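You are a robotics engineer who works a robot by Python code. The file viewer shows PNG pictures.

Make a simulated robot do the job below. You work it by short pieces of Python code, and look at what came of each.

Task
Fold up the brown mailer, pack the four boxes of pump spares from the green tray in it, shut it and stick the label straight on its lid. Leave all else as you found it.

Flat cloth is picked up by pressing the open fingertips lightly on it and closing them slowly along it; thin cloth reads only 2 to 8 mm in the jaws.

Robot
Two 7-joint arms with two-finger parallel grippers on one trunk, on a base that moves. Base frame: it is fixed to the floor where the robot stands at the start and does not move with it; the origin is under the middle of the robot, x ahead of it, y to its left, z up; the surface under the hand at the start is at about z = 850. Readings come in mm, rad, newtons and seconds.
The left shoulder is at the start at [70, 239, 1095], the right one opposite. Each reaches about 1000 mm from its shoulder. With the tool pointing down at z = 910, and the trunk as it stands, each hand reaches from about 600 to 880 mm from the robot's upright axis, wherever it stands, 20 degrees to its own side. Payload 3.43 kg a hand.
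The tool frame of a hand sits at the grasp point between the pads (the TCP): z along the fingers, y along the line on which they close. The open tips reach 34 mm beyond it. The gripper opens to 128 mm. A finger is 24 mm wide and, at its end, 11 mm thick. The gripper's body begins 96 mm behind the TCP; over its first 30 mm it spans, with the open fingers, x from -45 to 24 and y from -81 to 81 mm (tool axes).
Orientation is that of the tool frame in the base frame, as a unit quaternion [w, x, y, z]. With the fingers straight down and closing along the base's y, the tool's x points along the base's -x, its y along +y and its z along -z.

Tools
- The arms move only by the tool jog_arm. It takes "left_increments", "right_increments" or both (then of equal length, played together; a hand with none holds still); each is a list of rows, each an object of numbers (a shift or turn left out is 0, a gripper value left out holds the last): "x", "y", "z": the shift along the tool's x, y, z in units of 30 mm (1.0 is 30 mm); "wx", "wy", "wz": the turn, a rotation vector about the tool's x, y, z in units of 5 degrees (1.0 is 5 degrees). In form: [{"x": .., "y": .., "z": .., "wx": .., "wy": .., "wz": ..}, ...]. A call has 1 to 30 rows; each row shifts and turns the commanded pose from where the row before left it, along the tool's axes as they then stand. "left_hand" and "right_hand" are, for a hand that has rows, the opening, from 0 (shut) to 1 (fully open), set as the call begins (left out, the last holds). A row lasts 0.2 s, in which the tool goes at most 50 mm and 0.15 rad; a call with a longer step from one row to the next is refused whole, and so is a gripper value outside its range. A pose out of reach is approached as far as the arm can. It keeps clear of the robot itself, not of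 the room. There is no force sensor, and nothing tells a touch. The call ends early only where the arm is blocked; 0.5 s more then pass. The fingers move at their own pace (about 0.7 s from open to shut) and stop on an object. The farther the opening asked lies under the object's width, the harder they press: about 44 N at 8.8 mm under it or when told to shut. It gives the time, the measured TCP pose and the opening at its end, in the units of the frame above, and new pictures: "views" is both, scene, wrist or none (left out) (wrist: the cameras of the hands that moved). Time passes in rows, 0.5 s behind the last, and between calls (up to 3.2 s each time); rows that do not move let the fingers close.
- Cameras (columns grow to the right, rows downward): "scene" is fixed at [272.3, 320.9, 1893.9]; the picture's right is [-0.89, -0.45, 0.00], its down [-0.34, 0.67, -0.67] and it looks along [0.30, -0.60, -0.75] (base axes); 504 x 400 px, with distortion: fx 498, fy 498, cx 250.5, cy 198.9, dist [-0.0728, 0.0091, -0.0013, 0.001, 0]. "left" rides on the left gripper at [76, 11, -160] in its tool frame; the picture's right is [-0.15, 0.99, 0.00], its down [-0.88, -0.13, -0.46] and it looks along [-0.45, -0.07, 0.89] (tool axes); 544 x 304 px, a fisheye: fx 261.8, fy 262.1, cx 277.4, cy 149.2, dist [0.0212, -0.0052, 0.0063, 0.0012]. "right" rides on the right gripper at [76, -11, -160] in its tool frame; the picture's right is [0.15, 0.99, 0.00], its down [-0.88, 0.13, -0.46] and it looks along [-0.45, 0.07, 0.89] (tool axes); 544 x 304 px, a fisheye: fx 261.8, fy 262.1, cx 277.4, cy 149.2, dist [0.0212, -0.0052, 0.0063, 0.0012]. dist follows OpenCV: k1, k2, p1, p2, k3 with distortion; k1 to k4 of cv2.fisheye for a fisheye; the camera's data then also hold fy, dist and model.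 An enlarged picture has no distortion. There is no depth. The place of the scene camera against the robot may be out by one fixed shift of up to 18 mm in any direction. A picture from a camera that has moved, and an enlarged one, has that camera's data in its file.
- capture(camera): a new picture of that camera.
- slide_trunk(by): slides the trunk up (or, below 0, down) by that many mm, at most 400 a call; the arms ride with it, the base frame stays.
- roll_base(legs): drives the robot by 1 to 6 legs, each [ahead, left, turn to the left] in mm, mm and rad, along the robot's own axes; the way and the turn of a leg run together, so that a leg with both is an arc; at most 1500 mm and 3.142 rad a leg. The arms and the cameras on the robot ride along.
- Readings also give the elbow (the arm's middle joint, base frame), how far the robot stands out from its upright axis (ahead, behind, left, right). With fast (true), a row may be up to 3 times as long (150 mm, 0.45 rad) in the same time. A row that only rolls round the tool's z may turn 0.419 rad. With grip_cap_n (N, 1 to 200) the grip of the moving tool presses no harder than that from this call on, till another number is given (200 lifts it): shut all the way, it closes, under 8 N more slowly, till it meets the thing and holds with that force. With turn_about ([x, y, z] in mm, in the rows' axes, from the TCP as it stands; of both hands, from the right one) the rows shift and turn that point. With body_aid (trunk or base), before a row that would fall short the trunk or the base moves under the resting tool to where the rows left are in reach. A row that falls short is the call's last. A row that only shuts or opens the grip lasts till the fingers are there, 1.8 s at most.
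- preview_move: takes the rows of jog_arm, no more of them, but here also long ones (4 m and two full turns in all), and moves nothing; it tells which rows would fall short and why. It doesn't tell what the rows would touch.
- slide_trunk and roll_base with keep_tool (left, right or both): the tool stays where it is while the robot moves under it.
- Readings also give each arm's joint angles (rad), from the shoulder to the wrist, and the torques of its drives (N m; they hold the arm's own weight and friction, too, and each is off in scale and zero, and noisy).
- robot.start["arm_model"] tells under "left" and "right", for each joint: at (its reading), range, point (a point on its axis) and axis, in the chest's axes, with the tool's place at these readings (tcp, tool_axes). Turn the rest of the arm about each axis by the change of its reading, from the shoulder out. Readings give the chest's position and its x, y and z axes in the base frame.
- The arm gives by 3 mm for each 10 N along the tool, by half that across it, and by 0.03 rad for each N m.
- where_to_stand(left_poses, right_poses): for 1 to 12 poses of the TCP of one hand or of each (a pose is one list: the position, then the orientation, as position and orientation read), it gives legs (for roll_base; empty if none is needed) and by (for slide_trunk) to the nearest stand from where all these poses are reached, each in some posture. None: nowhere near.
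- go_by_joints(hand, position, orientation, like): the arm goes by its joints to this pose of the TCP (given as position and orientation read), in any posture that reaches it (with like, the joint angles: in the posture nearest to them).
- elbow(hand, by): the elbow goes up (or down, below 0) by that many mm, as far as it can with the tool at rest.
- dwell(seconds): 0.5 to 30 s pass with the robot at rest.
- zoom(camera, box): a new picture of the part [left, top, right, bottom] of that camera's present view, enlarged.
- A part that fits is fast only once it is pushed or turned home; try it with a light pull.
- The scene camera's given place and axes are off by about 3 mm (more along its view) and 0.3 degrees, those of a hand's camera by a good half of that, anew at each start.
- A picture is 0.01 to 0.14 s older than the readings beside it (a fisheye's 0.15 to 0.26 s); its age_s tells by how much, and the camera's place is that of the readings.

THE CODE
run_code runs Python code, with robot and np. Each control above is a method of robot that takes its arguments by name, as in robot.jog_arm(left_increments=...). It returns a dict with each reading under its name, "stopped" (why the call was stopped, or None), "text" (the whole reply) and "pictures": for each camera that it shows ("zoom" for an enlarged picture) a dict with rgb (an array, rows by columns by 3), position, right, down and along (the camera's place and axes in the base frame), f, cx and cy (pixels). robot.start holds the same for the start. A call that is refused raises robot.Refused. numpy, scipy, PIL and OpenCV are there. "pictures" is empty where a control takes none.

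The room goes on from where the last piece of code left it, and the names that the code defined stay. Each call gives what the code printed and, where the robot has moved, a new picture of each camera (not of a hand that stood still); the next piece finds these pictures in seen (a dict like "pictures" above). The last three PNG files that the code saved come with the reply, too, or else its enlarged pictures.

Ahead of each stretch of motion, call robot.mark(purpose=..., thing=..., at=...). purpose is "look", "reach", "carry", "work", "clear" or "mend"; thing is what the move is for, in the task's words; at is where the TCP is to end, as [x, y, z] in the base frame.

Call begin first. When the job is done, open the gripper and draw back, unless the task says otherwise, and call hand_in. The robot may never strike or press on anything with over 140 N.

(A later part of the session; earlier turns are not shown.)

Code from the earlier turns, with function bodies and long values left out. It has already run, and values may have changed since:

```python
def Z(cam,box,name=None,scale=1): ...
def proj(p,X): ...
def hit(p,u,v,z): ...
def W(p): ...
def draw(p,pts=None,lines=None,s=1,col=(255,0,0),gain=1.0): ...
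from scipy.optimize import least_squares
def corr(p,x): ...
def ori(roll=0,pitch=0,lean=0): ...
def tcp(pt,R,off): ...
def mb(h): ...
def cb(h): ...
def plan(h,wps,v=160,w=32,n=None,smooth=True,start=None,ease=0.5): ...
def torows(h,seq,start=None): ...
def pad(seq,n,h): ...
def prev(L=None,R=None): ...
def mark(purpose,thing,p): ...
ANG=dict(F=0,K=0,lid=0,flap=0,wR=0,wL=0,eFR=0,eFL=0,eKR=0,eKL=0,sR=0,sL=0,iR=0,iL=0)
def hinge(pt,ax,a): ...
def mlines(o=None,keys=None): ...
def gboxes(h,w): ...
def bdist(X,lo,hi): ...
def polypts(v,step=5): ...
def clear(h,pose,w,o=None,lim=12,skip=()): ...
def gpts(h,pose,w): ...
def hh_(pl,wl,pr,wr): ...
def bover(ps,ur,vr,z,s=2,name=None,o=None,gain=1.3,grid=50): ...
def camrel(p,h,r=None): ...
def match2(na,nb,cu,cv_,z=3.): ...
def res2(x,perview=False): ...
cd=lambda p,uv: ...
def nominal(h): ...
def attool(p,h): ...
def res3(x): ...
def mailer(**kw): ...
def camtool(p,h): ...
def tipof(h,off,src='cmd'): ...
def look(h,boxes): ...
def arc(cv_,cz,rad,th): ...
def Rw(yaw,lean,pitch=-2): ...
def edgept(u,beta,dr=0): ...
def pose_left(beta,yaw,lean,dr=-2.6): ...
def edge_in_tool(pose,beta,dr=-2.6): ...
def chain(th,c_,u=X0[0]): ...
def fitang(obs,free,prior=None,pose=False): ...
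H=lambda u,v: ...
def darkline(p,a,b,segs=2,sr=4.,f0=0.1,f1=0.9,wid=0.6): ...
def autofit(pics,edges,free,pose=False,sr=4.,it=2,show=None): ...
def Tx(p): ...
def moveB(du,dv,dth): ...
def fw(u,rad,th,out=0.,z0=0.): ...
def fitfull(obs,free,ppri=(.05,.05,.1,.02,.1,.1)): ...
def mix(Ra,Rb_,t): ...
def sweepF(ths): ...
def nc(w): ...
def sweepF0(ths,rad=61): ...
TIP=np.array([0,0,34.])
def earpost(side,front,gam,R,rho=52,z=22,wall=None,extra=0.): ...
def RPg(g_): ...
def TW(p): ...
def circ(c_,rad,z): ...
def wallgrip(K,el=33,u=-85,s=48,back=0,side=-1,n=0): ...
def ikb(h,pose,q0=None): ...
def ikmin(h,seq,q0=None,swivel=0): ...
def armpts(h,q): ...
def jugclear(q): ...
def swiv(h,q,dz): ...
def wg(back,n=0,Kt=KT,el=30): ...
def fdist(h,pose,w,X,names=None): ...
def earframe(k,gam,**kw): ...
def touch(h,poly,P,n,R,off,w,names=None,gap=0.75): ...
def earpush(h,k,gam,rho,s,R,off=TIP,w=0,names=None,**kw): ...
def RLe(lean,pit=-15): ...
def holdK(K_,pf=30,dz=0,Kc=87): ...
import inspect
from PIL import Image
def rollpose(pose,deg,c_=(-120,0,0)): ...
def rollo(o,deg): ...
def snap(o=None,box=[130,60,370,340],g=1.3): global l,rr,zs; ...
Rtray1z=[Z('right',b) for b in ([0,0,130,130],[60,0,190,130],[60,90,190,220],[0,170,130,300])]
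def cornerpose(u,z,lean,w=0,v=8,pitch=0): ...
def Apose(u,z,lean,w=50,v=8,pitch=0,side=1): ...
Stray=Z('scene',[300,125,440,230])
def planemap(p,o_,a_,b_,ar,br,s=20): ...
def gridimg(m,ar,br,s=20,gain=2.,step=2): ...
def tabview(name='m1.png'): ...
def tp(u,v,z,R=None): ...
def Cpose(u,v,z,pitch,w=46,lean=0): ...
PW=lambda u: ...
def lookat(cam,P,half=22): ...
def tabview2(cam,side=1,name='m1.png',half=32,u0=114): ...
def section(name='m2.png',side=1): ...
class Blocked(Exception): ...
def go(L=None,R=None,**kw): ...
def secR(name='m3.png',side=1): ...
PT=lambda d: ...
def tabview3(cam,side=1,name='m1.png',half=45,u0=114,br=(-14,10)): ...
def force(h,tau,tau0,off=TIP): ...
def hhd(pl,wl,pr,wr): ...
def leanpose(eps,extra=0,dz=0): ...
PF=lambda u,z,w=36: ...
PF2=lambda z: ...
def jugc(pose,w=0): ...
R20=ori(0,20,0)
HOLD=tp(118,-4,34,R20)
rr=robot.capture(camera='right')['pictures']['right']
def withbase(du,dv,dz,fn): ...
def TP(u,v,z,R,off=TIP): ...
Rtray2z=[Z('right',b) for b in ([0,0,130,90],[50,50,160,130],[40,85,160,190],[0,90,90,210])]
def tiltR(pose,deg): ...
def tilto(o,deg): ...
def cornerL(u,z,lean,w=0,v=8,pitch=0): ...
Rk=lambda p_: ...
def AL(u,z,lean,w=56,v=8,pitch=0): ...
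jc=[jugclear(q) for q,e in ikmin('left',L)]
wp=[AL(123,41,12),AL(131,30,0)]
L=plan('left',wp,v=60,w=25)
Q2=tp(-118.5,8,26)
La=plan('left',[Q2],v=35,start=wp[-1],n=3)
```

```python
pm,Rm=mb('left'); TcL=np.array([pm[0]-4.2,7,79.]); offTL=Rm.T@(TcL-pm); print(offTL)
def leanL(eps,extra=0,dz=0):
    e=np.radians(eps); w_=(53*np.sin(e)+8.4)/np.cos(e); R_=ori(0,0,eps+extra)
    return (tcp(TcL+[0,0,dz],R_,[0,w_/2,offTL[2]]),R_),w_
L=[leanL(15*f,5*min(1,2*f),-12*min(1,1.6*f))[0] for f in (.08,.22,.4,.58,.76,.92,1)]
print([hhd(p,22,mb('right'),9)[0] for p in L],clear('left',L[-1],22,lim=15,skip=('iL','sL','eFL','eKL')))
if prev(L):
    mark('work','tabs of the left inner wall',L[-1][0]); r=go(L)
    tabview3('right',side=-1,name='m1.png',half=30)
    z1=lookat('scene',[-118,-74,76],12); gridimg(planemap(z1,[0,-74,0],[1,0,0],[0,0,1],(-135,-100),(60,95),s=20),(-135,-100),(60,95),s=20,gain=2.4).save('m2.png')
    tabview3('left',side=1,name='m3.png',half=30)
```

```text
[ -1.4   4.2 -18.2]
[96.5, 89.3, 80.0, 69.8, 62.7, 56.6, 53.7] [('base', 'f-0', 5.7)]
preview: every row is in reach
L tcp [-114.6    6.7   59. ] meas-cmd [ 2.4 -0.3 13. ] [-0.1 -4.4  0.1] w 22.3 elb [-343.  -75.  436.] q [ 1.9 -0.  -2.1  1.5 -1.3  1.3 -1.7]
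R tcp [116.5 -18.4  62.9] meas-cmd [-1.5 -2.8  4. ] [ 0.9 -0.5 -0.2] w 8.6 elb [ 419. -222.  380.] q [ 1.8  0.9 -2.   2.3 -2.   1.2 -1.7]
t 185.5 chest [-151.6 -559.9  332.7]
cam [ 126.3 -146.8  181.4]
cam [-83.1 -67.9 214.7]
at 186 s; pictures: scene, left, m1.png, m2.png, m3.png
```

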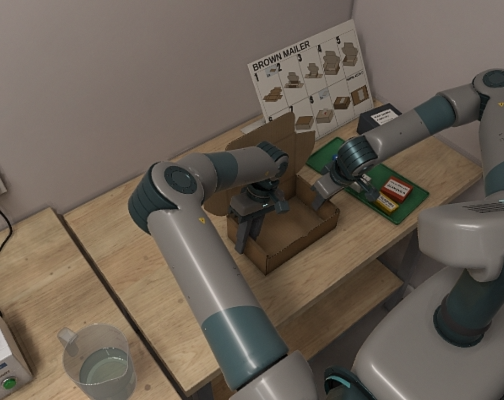

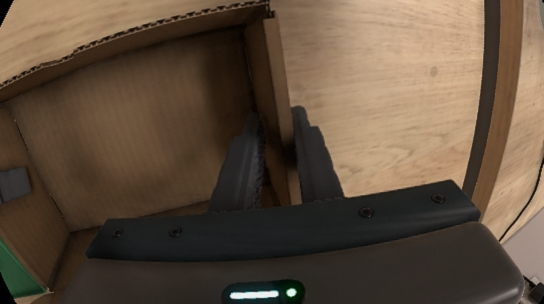

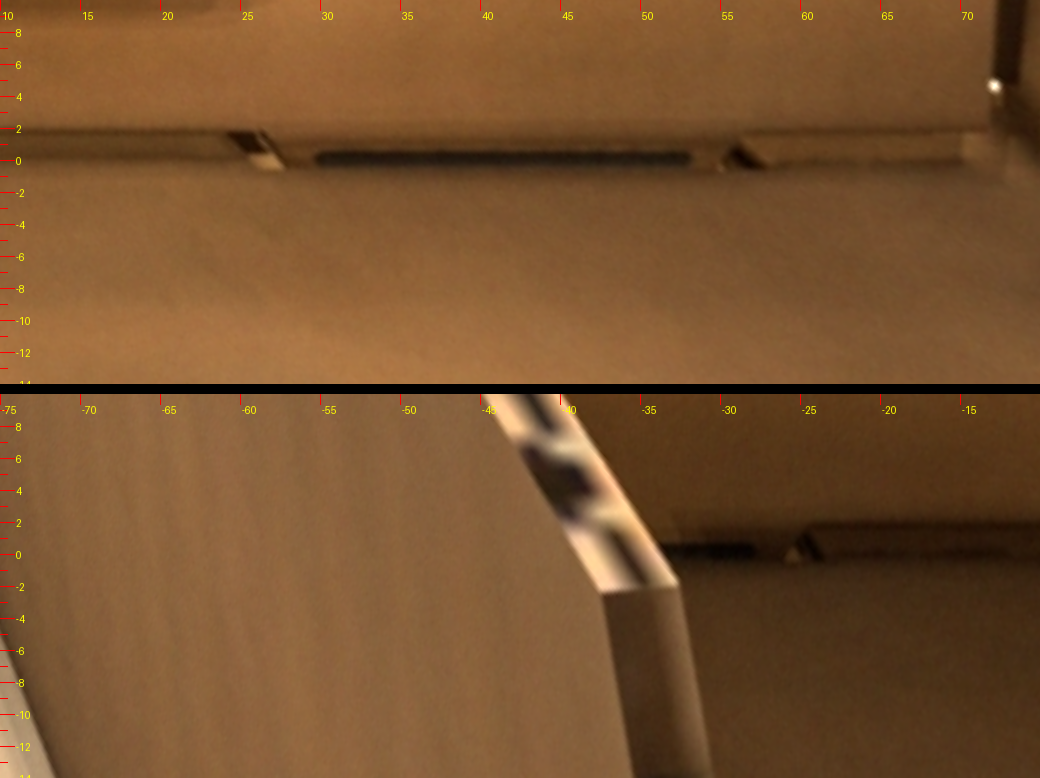

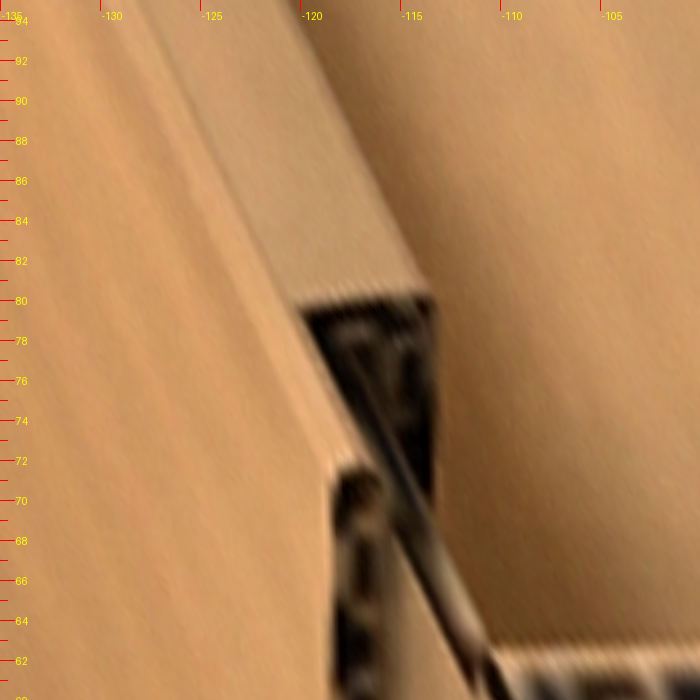

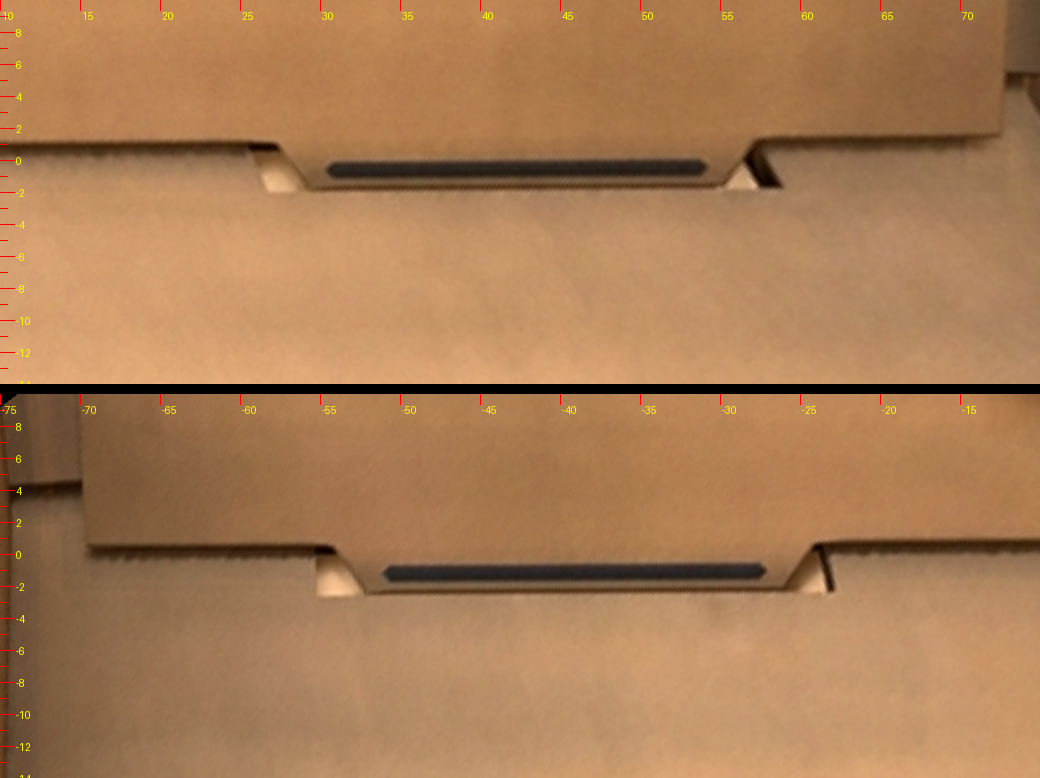

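```python
L=[cb('left')]+plan('left',[tp(-116,6,52,ori(0,0,3))],n=4)
mark('clear','left double wall of the brown mailer',L[-1][0]); r=go(L,lw=40)
tabview3('right',side=-1,name='m1.png',half=30)
z1=lookat('scene',[-118,-74,76],12); gridimg(planemap(z1,[0,-74,0],[1,0,0],[0,0,1],(-135,-100),(60,95),s=20),(-135,-100),(60,95),s=20,gain=2.4).save('m2.png')
```

```text
L tcp [-112.     3.2   84.4] meas-cmd [ 2.2 -2.8 -1.6] [-0.2  0.1  0.3] w 40.1 elb [-406.  -75.  448.] q [ 1.9  0.1 -2.   1.6 -1.3  1.2 -1.7]
R tcp [118.6 -17.4  63.1] meas-cmd [ 0.6 -1.7  4.2] [ 0.7 -0.4 -0.1] w 8.6 elb [ 421. -220.  379.] q [ 1.8  0.9 -2.   2.3 -2.   1.2 -1.7]
t 188.1 chest [-150.8 -557.2  332.7]
cam [ 127.8 -145.8  182.3]
at 188 s; pictures: scene, left, m1.png, m2.png
```

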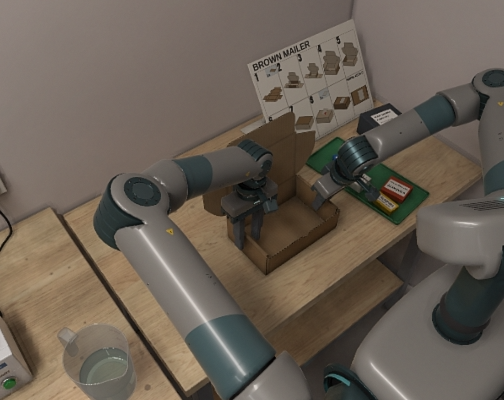

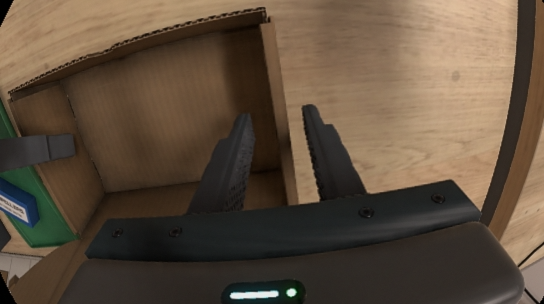

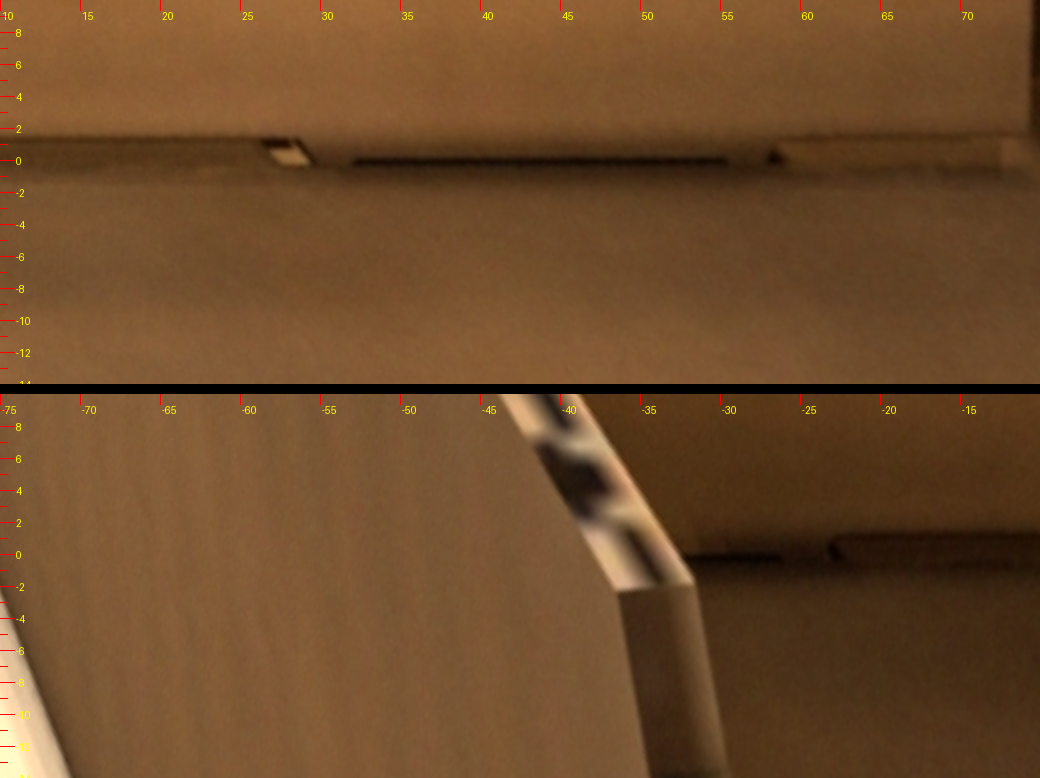

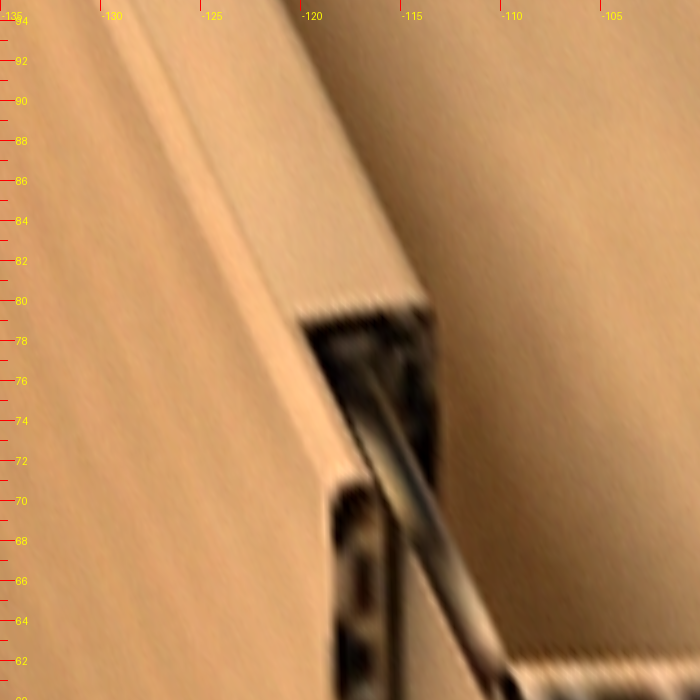

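```python
RpL=ori(0,0.5,5.5); PFL=lambda u,z,v=0:(tcp([u,v,z],RpL,[0,-20,34]),RpL)
L=plan('left',[tp(-117,4,80,ori(0,0,3)),tp(-124,2,93,ori(0,0,4)),PFL(-119.5,88)],v=90)
for p in L: print((p[0]+p[1]@TIP).round(),clear('left',p,40,lim=6))
mark('reach','top of the left double wall',L[-1][0]); r=go(L); TL1=r['left_joint torques']
print(tipof('left',[0,-20,34],'m'))
zz=lookat('left',[-117,-12,81],30); draw(zz,s=1.6,gain=1.8,lines=[W(np.array([[u_,-40,80.5],[u_,10,80.5]])) for u_ in (-121.5,-113)]).save('m1.png')
```

```text
[-116.    6.   59.] []
[-117.    5.   74.] []
[-120.    3.   88.] []
[-132.    1.   92.] []
[-139.    0.   90.] []
L tcp [-135.8   -1.5  123.2] meas-cmd [ 0.3 -1.2 -0.6] [-0.4  0.1  0.3] w 40.1 elb [-421.  -87.  480.] q [ 1.9  0.1 -2.   1.7 -1.2  1.3 -1.7]
R tcp [118.5 -17.3  63. ] meas-cmd [ 0.5 -1.6  4.1] [ 0.6 -0.4 -0. ] w 8.6 elb [ 421. -220.  379.] q [ 1.8  0.9 -2.   2.3 -2.   1.2 -1.7]
t 189.8 chest [-150.9 -557.1  332.7]
[-119.3   -1.4   87.4]
at 190 s; pictures: scene, left, m1.png
```

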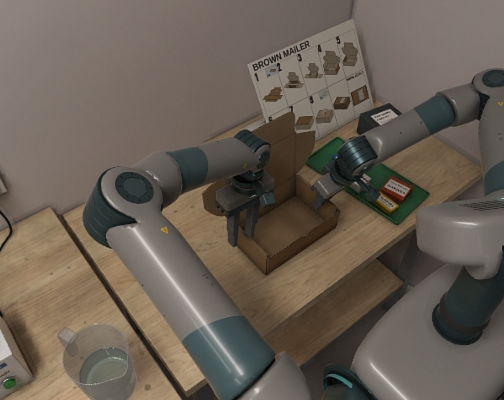

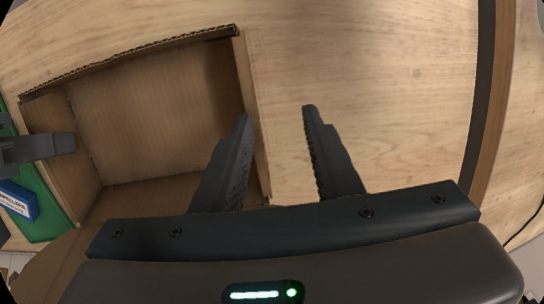

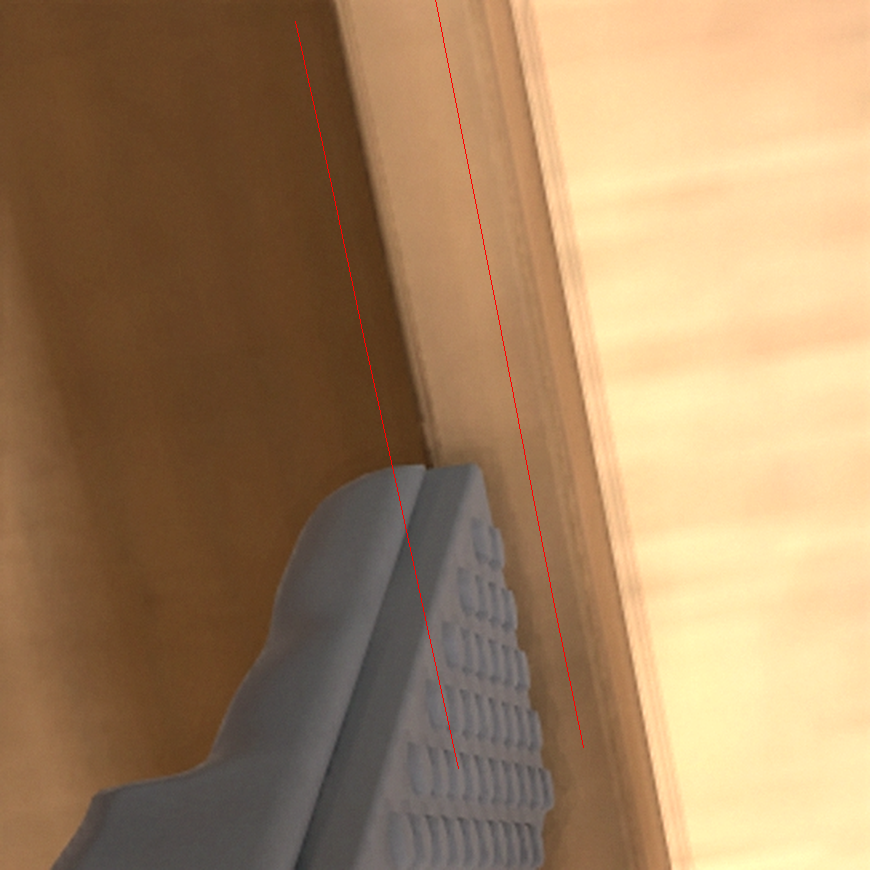

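```python
L=[PFL(-120.3,84),PFL(-120.3,76),PFL(-120.3,68),PFL(-120.3,60.5)]
mark('work','top of the left double wall',L[-1][0]); r=go(L); print(force('left',r['left_joint torques'],TL1))
tabview3('right',side=-1,name='m1.png',half=30)
z1=lookat('scene',[-118,-74,76],12); gridimg(planemap(z1,[0,-74,0],[1,0,0],[0,0,1],(-135,-100),(60,95),s=20),(-135,-100),(60,95),s=20,gain=2.4).save('m2.png')
```

```text
L tcp [-134.6   -0.6  115.5] meas-cmd [ 2.4 -0.3 19.2] [ 0.1 -1.3  0.2] w 39.5 elb [-425.  -83.  469.] q [ 1.9  0.1 -2.   1.7 -1.3  1.2 -1.7]
R tcp [118.5 -17.5  62.9] meas-cmd [ 0.5 -1.9  4. ] [ 0.6 -0.5 -0.1] w 8.6 elb [ 421. -220.  379.] q [ 1.8  0.9 -2.   2.3 -2.   1.2 -1.7]
t 190.9 chest [-150.6 -560.1  332.1]
(array([  4. ,   0.7, -46.5]), array([ 0.4,  0.1, -0.5,  0.3,  0.3, -0.8, -0.1]))
cam [ 127.5 -146.   182. ]
at 191 s; pictures: scene, left, m1.png, m2.png
```

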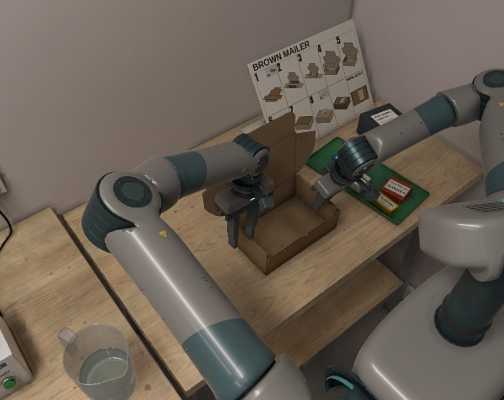

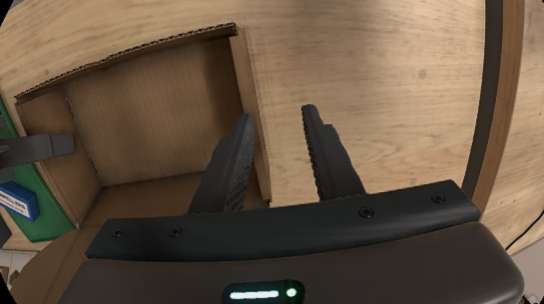

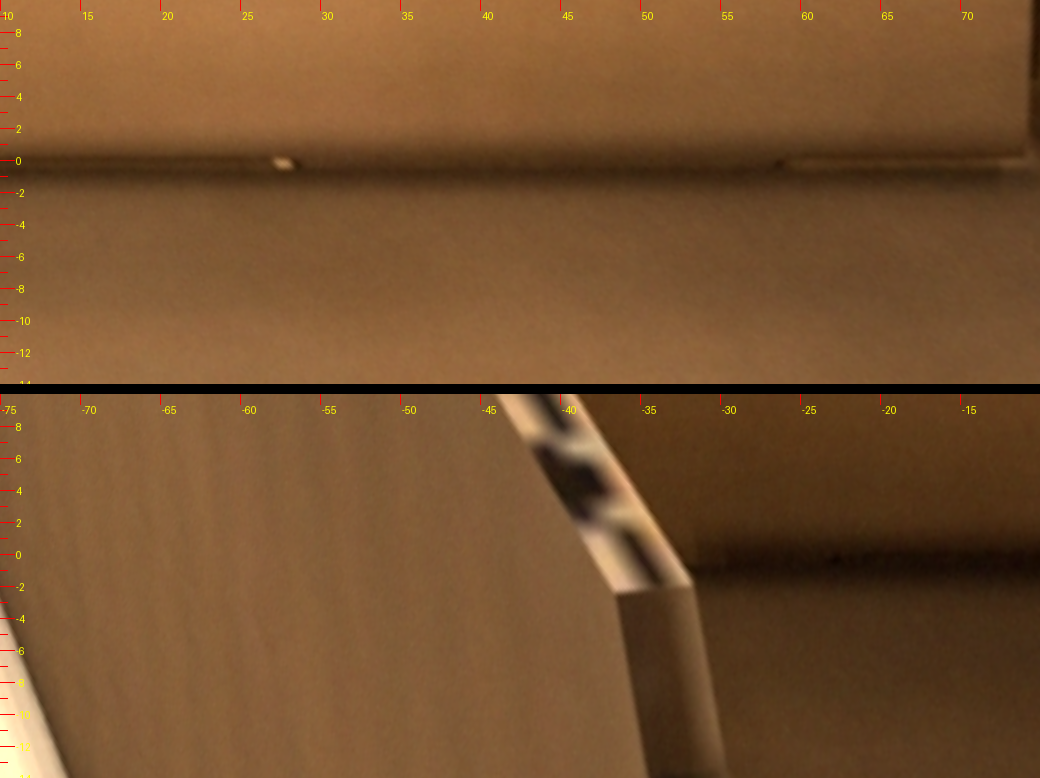

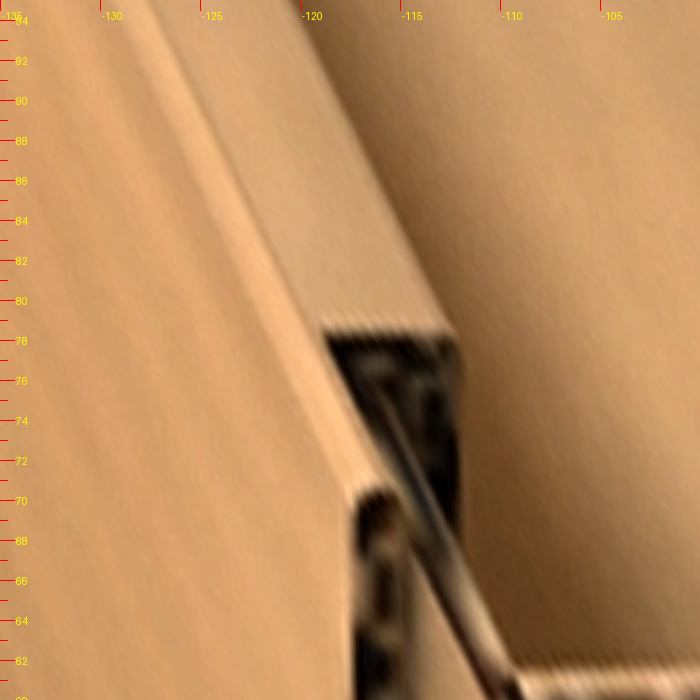

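```python
draw(corr(Stray,'scene'),s=2.4,gain=1.4).save('m1.png')
def sheet(ps,cam,name,gain=1.2):
    ims=[draw(corr(p,cam),s=1,gain=gain) for p in ps]; M=Image.new('RGB',(1088,1088))
    for i,im in enumerate(ims): M.paste(im,((i%2)*544,(i//2)*544))
    M.save(name)
sheet(Rtray1z,'right','m2.png'); sheet(Rtray2z,'right','m3.png'); print([p['rgb'].shape for p in Rtray1z+Rtray2z],Stray['rgb'].shape)
```

```text
[(544, 544, 3), (544, 544, 3), (544, 544, 3), (544, 544, 3), (544, 544, 3), (544, 544, 3), (544, 544, 3), (544, 544, 3)] (396, 504, 3)
at 191 s; pictures: m1.png, m2.png, m3.png
```

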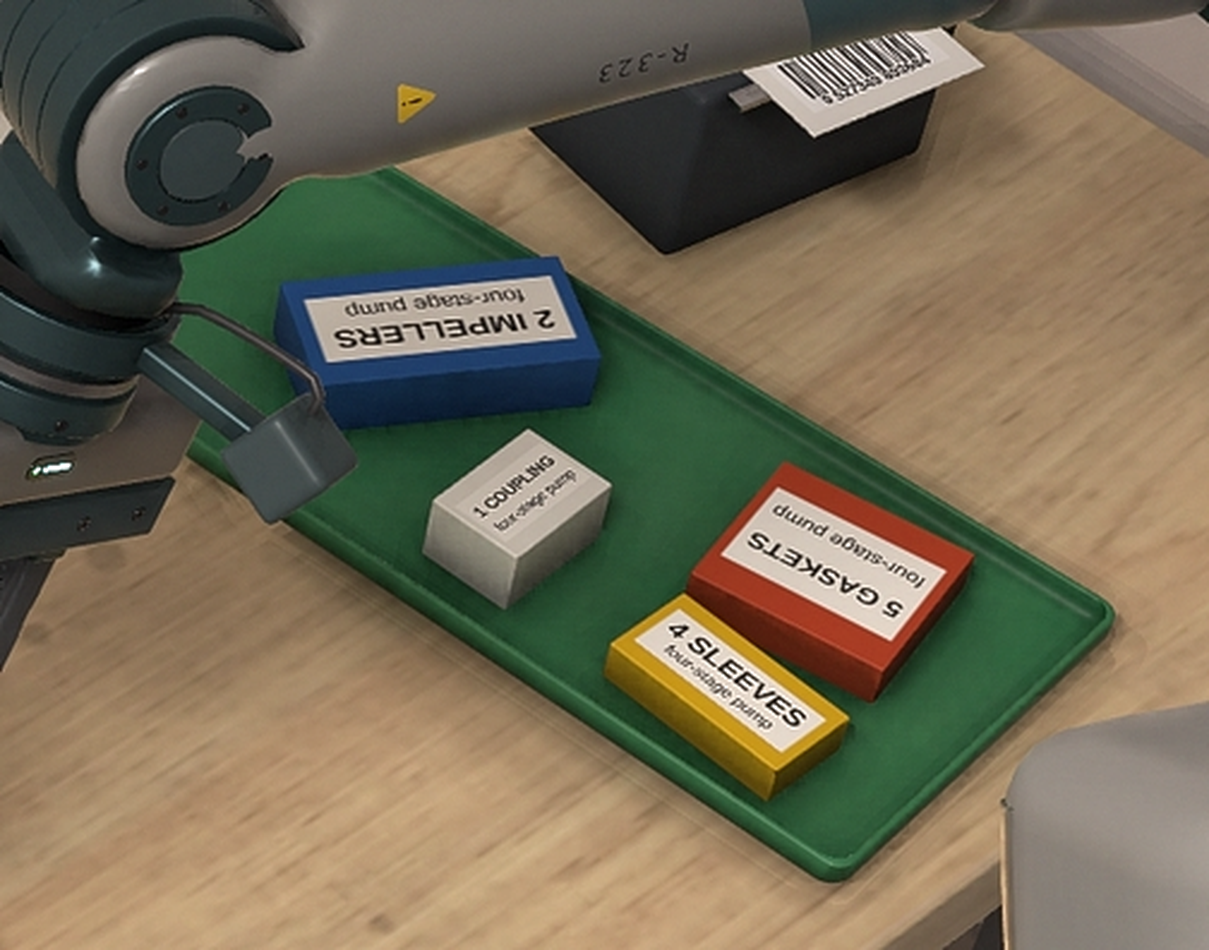

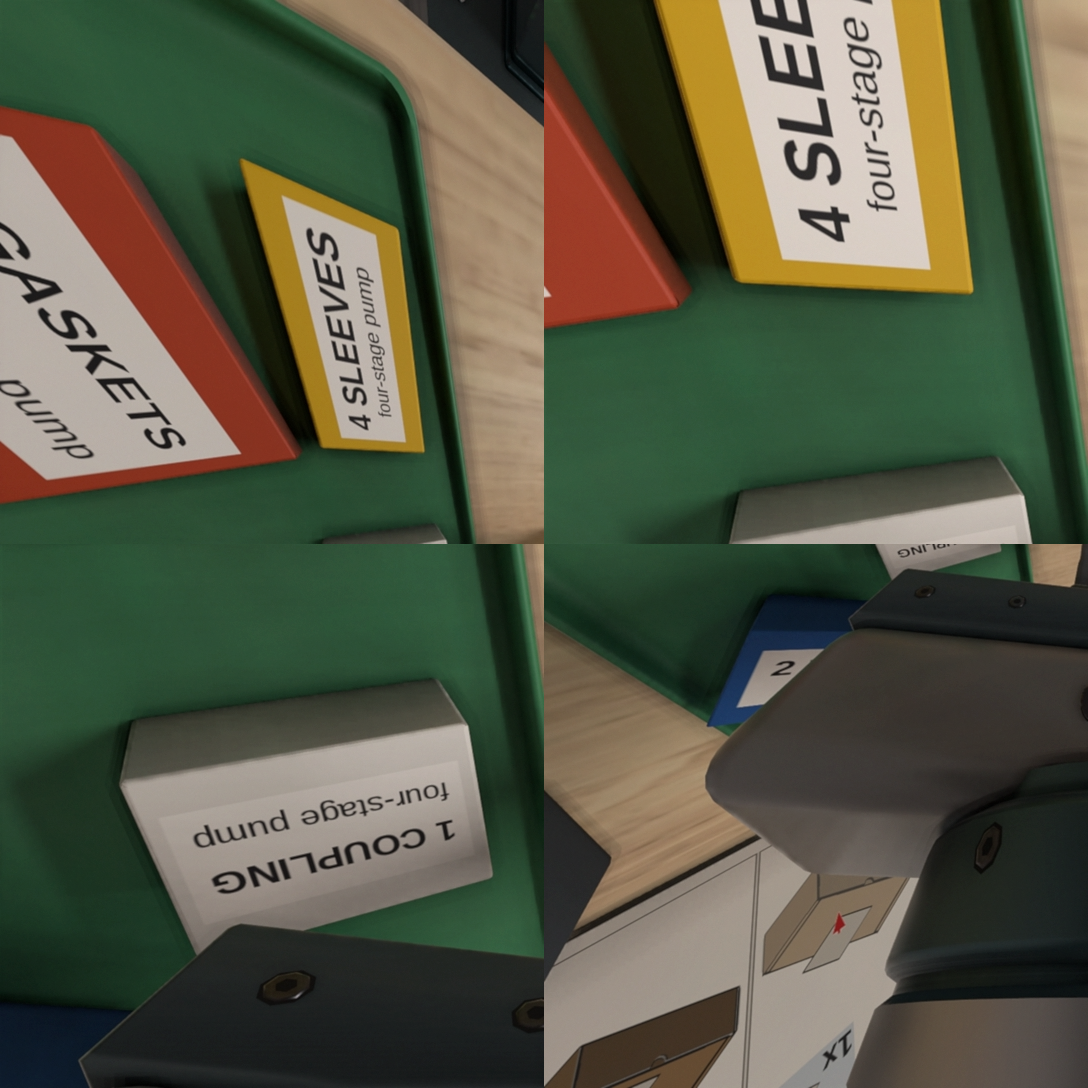

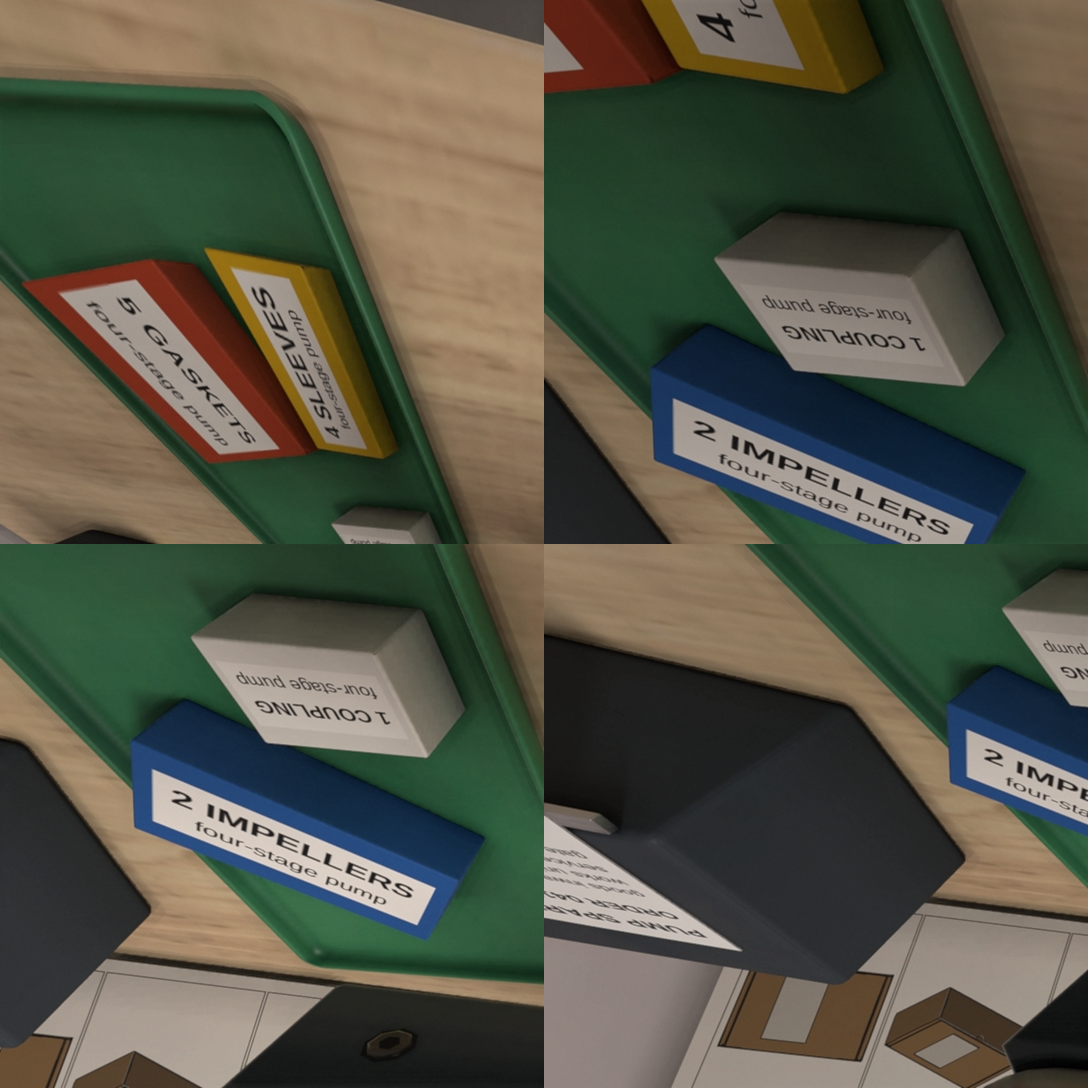

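```python
Sc=corr(Stray,'scene'); R1=[corr(p,'right') for p in Rtray1z]; R2=[corr(p,'right') for p in Rtray2z]
S_=lambda x,y:((x+.5)/2.4-.5,(y+.5)/2.4-.5)
OB={'white':[(Sc,1,1,1,S_(528,429)),(Sc,1,-1,1,S_(611,485)),(Sc,-1,-1,1,S_(518,556)),(Sc,-1,1,1,S_(433,499)),(Sc,-1,1,0,S_(422,553)),(Sc,-1,-1,0,S_(504,608)),
   (R1[2],1,-1,1,(121,239)),(R1[2],-1,-1,1,(468,180)),(R1[2],-1,1,1,(493,332)),(R1[2],1,-1,0,(133,176)),(R1[2],-1,-1,0,(437,136)),
   (R2[2],1,-1,1,(191,93)),(R2[2],-1,-1,1,(374,109)),(R2[2],-1,1,1,(425,213)),(R2[2],1,1,1,(265,199)),(R2[2],1,-1,0,(253,51)),(R2[2],-1,-1,0,(422,63)),(R2[2],-1,1,0,(465,163))],
 'yellow':[(Sc,1,1,1,S_(684,595)),(Sc,1,-1,1,S_(850,718)),(Sc,-1,-1,1,S_(776,769)),(Sc,-1,1,1,S_(610,644)),(Sc,-1,1,0,S_(605,674)),(Sc,-1,-1,0,S_(767,799)),
   (R1[0],1,-1,1,(240,159)),(R1[0],-1,-1,1,(400,230)),(R1[0],-1,1,1,(424,452)),(R1[0],1,1,1,(321,447)),(R2[0],1,-1,1,(204,248)),(R2[0],-1,-1,1,(298,265)),(R2[0],-1,1,1,(382,458)),(R2[0],1,1,1,(320,449)),(R2[0],-1,-1,0,(329,270)),(R2[0],-1,1,0,(399,450))],
 'red':[(Sc,1,1,1,S_(782,462)),(Sc,1,-1,1,S_(975,555)),(Sc,-1,-1,1,S_(883,672)),(Sc,-1,1,1,S_(691,574)),(Sc,-1,-1,0,S_(873,703)),(R1[0],-1,-1,1,(95,126)),(R1[0],-1,1,1,(296,457)),
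   (R2[0],1,-1,1,(23,283)),(R2[0],-1,-1,1,(155,259)),(R2[0],-1,1,1,(308,455)),(R2[0],1,1,1,(212,463))],
 'blue':[(Sc,-1,1,1,S_(282,283)),(Sc,1,1,1,S_(557,256)),(Sc,1,-1,1,S_(602,356)),(Sc,1,-1,0,S_(590,405)),(R2[2],1,-1,1,(131,198)),(R2[2],1,1,1,(134,284)),(R2[2],-1,1,1,(426,395)),(R2[2],-1,-1,1,(455,328)),(R2[2],1,-1,0,(185,155)),(R2[2],-1,-1,0,(485,293))]}
def cub(x,sx,sy,t):
    u,v,yw,a,b,h,z0=x; c,s=np.cos(np.radians(yw)),np.sin(np.radians(yw)); return np.array([u+c*sx*a/2-s*sy*b/2,v+s*sx*a/2+c*sy*b/2,z0+t*h])
PB={}
for k,x0 in dict(white=[420,0,10,50,40,40,3],yellow=[410,-90,0,35,80,25,3],red=[470,-85,10,60,80,25,3],blue=[440,90,-30,100,45,30,3]).items():
    f=lambda x:np.r_[np.concatenate([(proj(p,TW(cub(x,sx,sy,t)))-uv)/p['f']*np.linalg.norm(TW(cub(x,sx,sy,t))-p['position']) for p,sx,sy,t,uv in OB[k]]),(x[6]-3)*0.3]
    s_=least_squares(f,x0); PB[k]=s_.x; print(k,s_.x.round(1),'rms',np.sqrt((s_.fun**2).mean()).round(2),'max',abs(s_.fun).max().round(1))
for nm,uv in (('front-left',(838,868)),('front-right',(1110,605))): print(nm,Tx(hit(Sc,*S_(*uv),850.2+14)) if True else 0)
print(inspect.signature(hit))
```

```text
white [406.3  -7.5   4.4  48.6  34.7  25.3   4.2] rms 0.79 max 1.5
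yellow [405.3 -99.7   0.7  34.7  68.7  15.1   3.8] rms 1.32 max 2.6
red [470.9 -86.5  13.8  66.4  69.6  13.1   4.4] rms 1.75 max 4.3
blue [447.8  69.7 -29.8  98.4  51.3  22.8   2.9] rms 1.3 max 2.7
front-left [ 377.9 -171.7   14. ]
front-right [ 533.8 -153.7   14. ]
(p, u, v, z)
at 191 s; pictures: none, as the robot has not moved
```

```python
def TR(u,v,z,roll,pitch=0,lean=0): return TP(u,v,z,ori(roll,pitch,lean))
ub,vb,yb=PB['blue'][:3]; rb=yb-90
Rr=[(HOLD[0]+[0,0,0],R20)]+plan('right',[tp(120,-20,72,ori(-6,16,0)),tp(135,-25,104,ori(-22,11,0)),tp(215,0,112,ori(-66,4,0)),TR(ub-15,vb-8,90,rb+14),TR(ub,vb,52,rb)],start=(HOLD[0],R20),v=180,w=40)
PARK=tp(-300,40,195,ori(62,0,-4))
La=[cb('left')]*2+[PFL(-120.3,72),PFL(-120.3,86),PFL(-121,100)]
L=La+plan('left',[tp(-190,0,135,ori(20,0,2)),PARK],start=La[-1],v=130,w=35)
n=max(len(L),len(Rr)); L=pad(L,n,'left'); Rr=pad(Rr,n,'right')
for a_,b_ in zip(L,Rr): print((a_[0]+a_[1]@TIP).round(),(b_[0]+b_[1]@TIP).round(),clear('right',b_,72,lim=14),clear('left',a_,40,lim=10))
ik=ikmin('left',L); print([jugclear(q) for q,e in ik],ik[-1]); ik=ikmin('right',Rr); print([armpts('right',q)[1,0].round() for q,e in ik],ik[-1]); prev(L,Rr)
```

```text
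[-140.    0.   62.] [118.  -4.  34.] [] [('eKL', 'f-0', -1.6), ('eFL', 'f-0', -1.7), ('sL', 'f-0', -0.7), ('iL', 'f-0', -5.4)]
[-140.    0.   62.] [118. -12.  50.] [] [('eKL', 'f-0', -1.6), ('eFL', 'f-0', -1.7), ('sL', 'f-0', -0.7), ('iL', 'f-0', -5.4)]
[-140.    0.   74.] [121. -21.  78.] [] [('eKL', 'f-0', 5.2), ('eFL', 'f-0', 5.1), ('sL', 'f-0', -0.5), ('iL', 'f-0', -5.5)]
[-140.    0.   88.] [128. -24.  96.] [] [('sL', 'f-0', 6.3), ('iL', 'f-0', 5.8)]
[-141.    0.  102.] [137. -25. 105.] [] []
[-149.   -0.  108.] [148. -24. 107.] [] []
[-166.   -0.  120.] [161. -21. 109.] [] []
[-183.   -0.  131.] [176. -16. 111.] [] []
[-201.    0.  141.] [191. -10. 112.] [] []
[-219.    3.  152.] [207.  -3. 112.] [] []
[-237.    8.  162.] [223.   4. 112.] [] []
[-255.   16.  172.] [242.  15. 110.] [] []
[-273.   24.  182.] [263.  28. 107.] [] []
[-291.   34.  191.] [283.  41. 102.] [] []
[-300.   40.  195.] [299.  51.  95.] [] []
[-300.   40.  195.] [311.  58.  87.] [] []
[-300.   40.  195.] [320.  63.  65.] [] []
[-300.   40.  195.] [323.  64.  52.] [] []
[178, 178, 182, 187, 192, 193, 195, 198, 201, 203, 206, 209, 211, 213, 214, 214, 214, 214] (array([ 2.1,  0.5, -2.1,  1.7, -1.1,  1.3, -1.1]), np.float64(1.9818996381357083e-13))
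[np.float64(544.0), np.float64(546.0), np.float64(548.0), np.float64(550.0), np.float64(553.0), np.float64(556.0), np.float64(560.0), np.float64(563.0), np.float64(566.0), np.float64(569.0), np.float64(571.0), np.float64(571.0), np.float64(570.0), np.float64(568.0), np.float64(566.0), np.float64(564.0), np.float64(563.0), np.float64(563.0)] (array([ 1.8,  1. , -2. ,  1.5, -1.4,  1.4, -0.6]), np.float64(3.2304883685752114e-13))
preview: every row is in reach
at 191 s; pictures: scene
```

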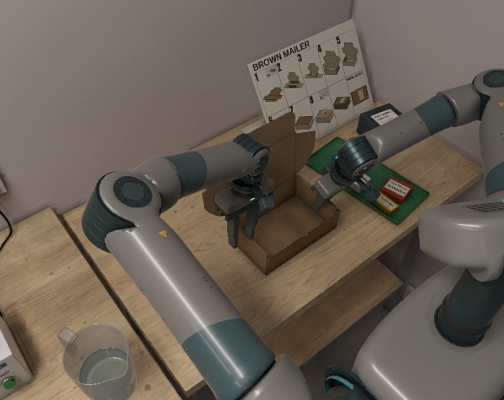

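```python
print(len(L),len(Rr)); print(L[-1][0],Rr[-1][0])
print(prev(L,Rr))
```

```text
18 18
[-302.4   40.   228.9] [322.7  64.1  86. ]
preview: every row is in reach
True
at 191 s; pictures: scene
```

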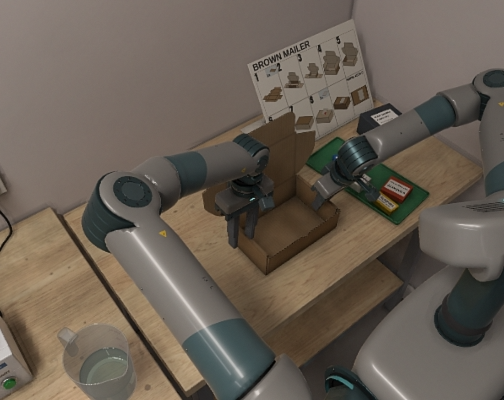

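```python
mark('reach','blue box of pump spares',Rr[-1][0])
r=go(L,Rr,rw=72)
snap()
print(mb('right')[0],mb('left')[0]); print(r['text'][:1500])
```

```text
L tcp [-301.1   38.3  227.1] meas-cmd [ 1.3 -1.7 -1.8] [-0.4  0.4  0.3] w 40.1 elb [-581. -166.  533.] q [ 2.2  0.5 -2.1  1.7 -1.1  1.3 -1. ]
R tcp [321.2  61.1  90.2] meas-cmd [-1.6 -3.   4.2] [ 0.4 -0.8  0.1] w 71.7 elb [ 443. -252.  387.] q [ 1.8  1.  -2.   1.6 -1.5  1.4 -0.6]
t 195.0 chest [-149.5 -556.2  332.8]
[321.2  61.1  90.2] [-301.1   38.3  227.1]
t: 195.0
left_position: [718.7, -178.6, 1077.3]
left_orientation: [-0.024, -0.324, 0.946, -0.021]
left_grip_width: 40.1
left_joint angles: [2.166, 0.531, -2.096, 1.744, -1.052, 1.264, -1.047]
left_joint torques: [22.88, -1.28, 6.16, -6.78, 0.05, -0.2, -0.03]
left_elbow: [649.0, 160.8, 1383.2]
right_position: [481.0, -754.1, 940.4]
right_orientation: [0.008, 0.952, 0.305, -0.002]
right_grip_width: 71.7
right_joint angles: [1.833, 1.04, -1.979, 1.564, -1.456, 1.389, -0.56]
right_joint torques: [24.27, -5.04, 9.66, -2.44, -0.28, 0.12, -0.1]
right_elbow: [145.8, -735.4, 1237.4]
left joints allow a turn about the tool's z of: [2.094, -4.363]
right joints allow a turn about the tool's z of: [3.491, -2.443]
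trunk travel left (down, up): [-665.0, 275.0]
robot x, y, heading: [110.5, -67.1, -0.43]
stands out: [691.0, 299.0, 514.0, 674.0]
chest position: [115.0, -69.6, 1183.0]
chest axes: [[0.9093, -0.4162, -0.0041], [0.4162, 0.9093, 0.0009], [0.0034, -0.0026, 1.0]]
at 195 s; pictures: scene, right, left, m1.png, m2.png, m3.png
```

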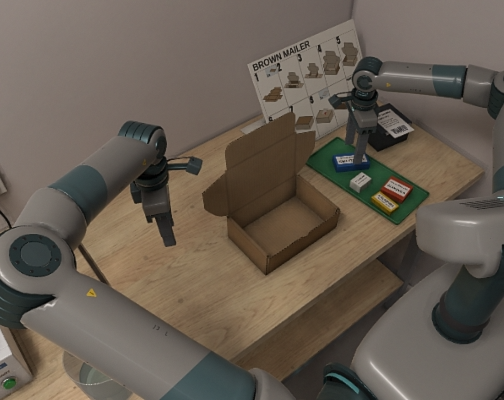

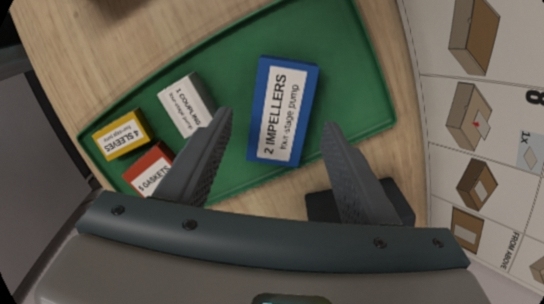

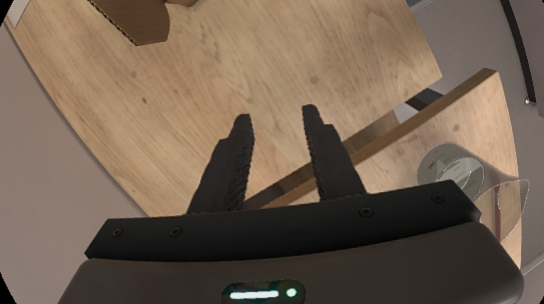

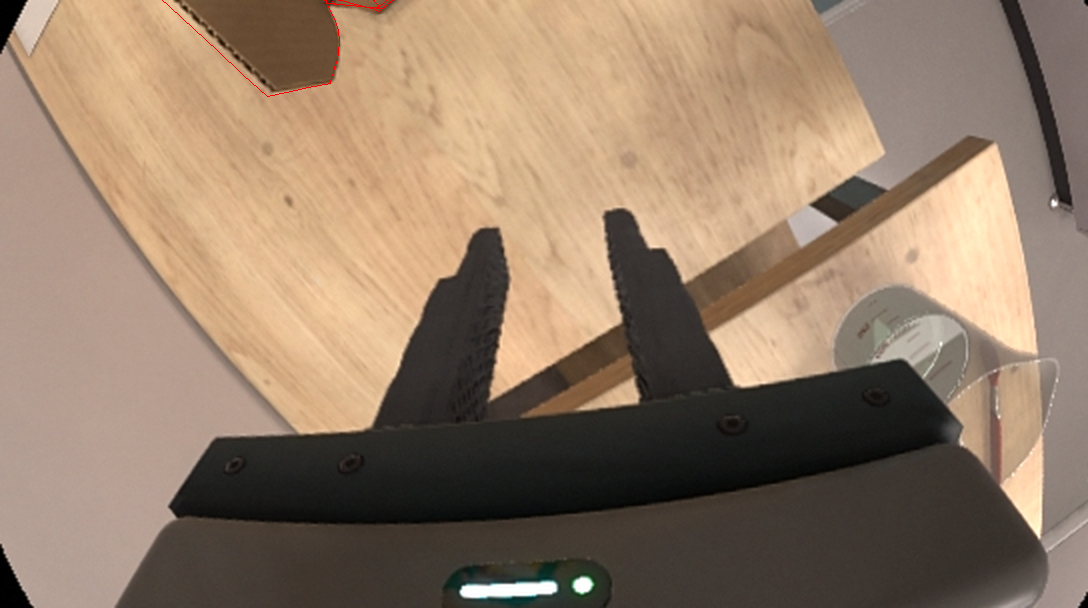

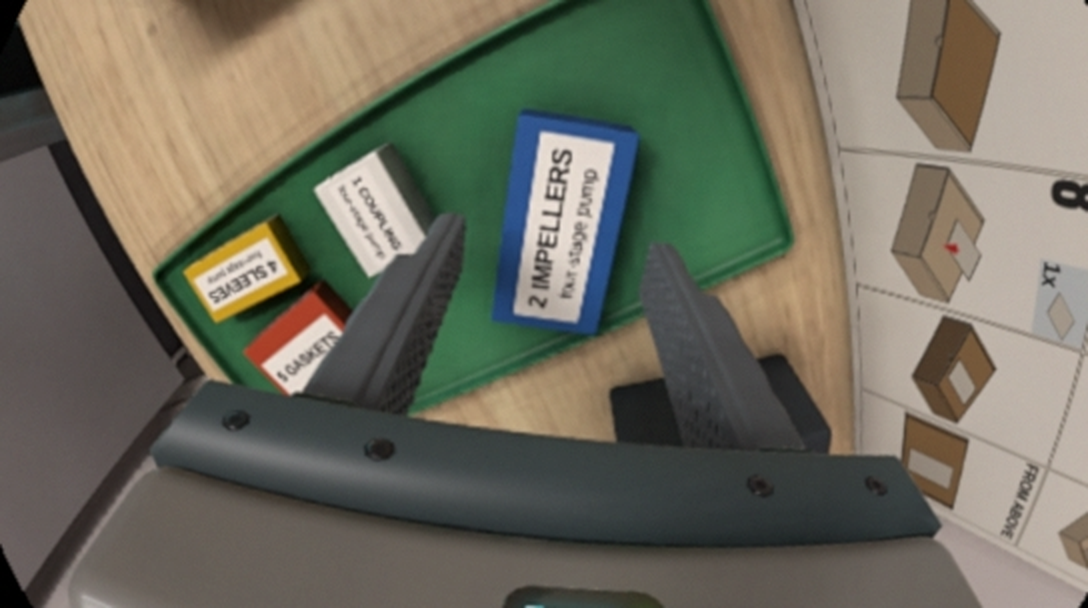

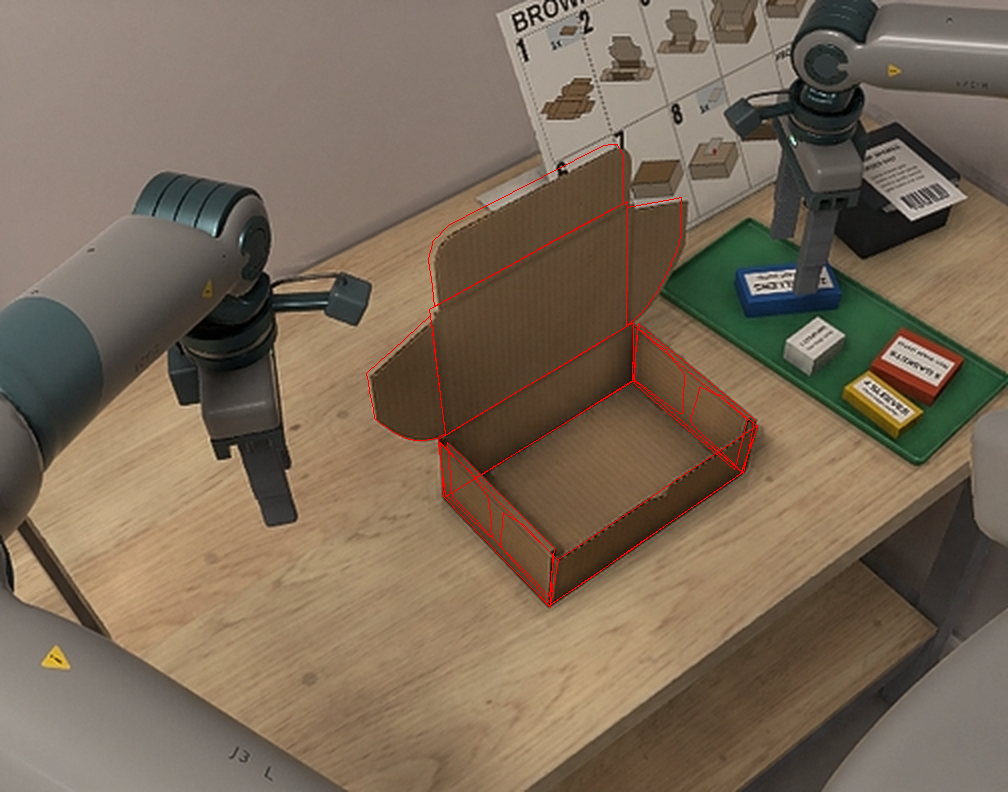

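```python
def blines(x):
    top=[TW(cub(x,sx,sy,1)) for sx,sy in((-1,-1),(1,-1),(1,1),(-1,1),(-1,-1))]
    bot=[TW(cub(x,sx,sy,0)) for sx,sy in((-1,-1),(1,-1),(1,1),(-1,1),(-1,-1))]
    return [top,bot]+[[a,b] for a,b in zip(top[:4],bot[:4])]
z1=corr(Z('right',[70,30,350,210]),'right')
draw(z1,lines=sum([blines(PB[k]) for k in PB],[]),s=2,gain=1.3).save('m1.png')
hovR=corr(rr,'right'); hovZ=z1
z2=corr(Z('right',[215,35,345,180]),'right'); hovZ2=z2
draw(z2,lines=blines(PB['blue']),s=2,gain=1.3).save('m2.png')
z3=corr(Z('right',[80,65,230,205]),'right'); hovZ3=z3
draw(z3,lines=sum([blines(PB[k]) for k in PB],[]),s=2,gain=1.3).save('m3.png')
print(z1['rgb'].shape,z2['rgb'].shape,z3['rgb'].shape)
```

```text
(544, 544, 3) (544, 544, 3) (544, 544, 3)
at 195 s; pictures: m1.png, m2.png, m3.png
```

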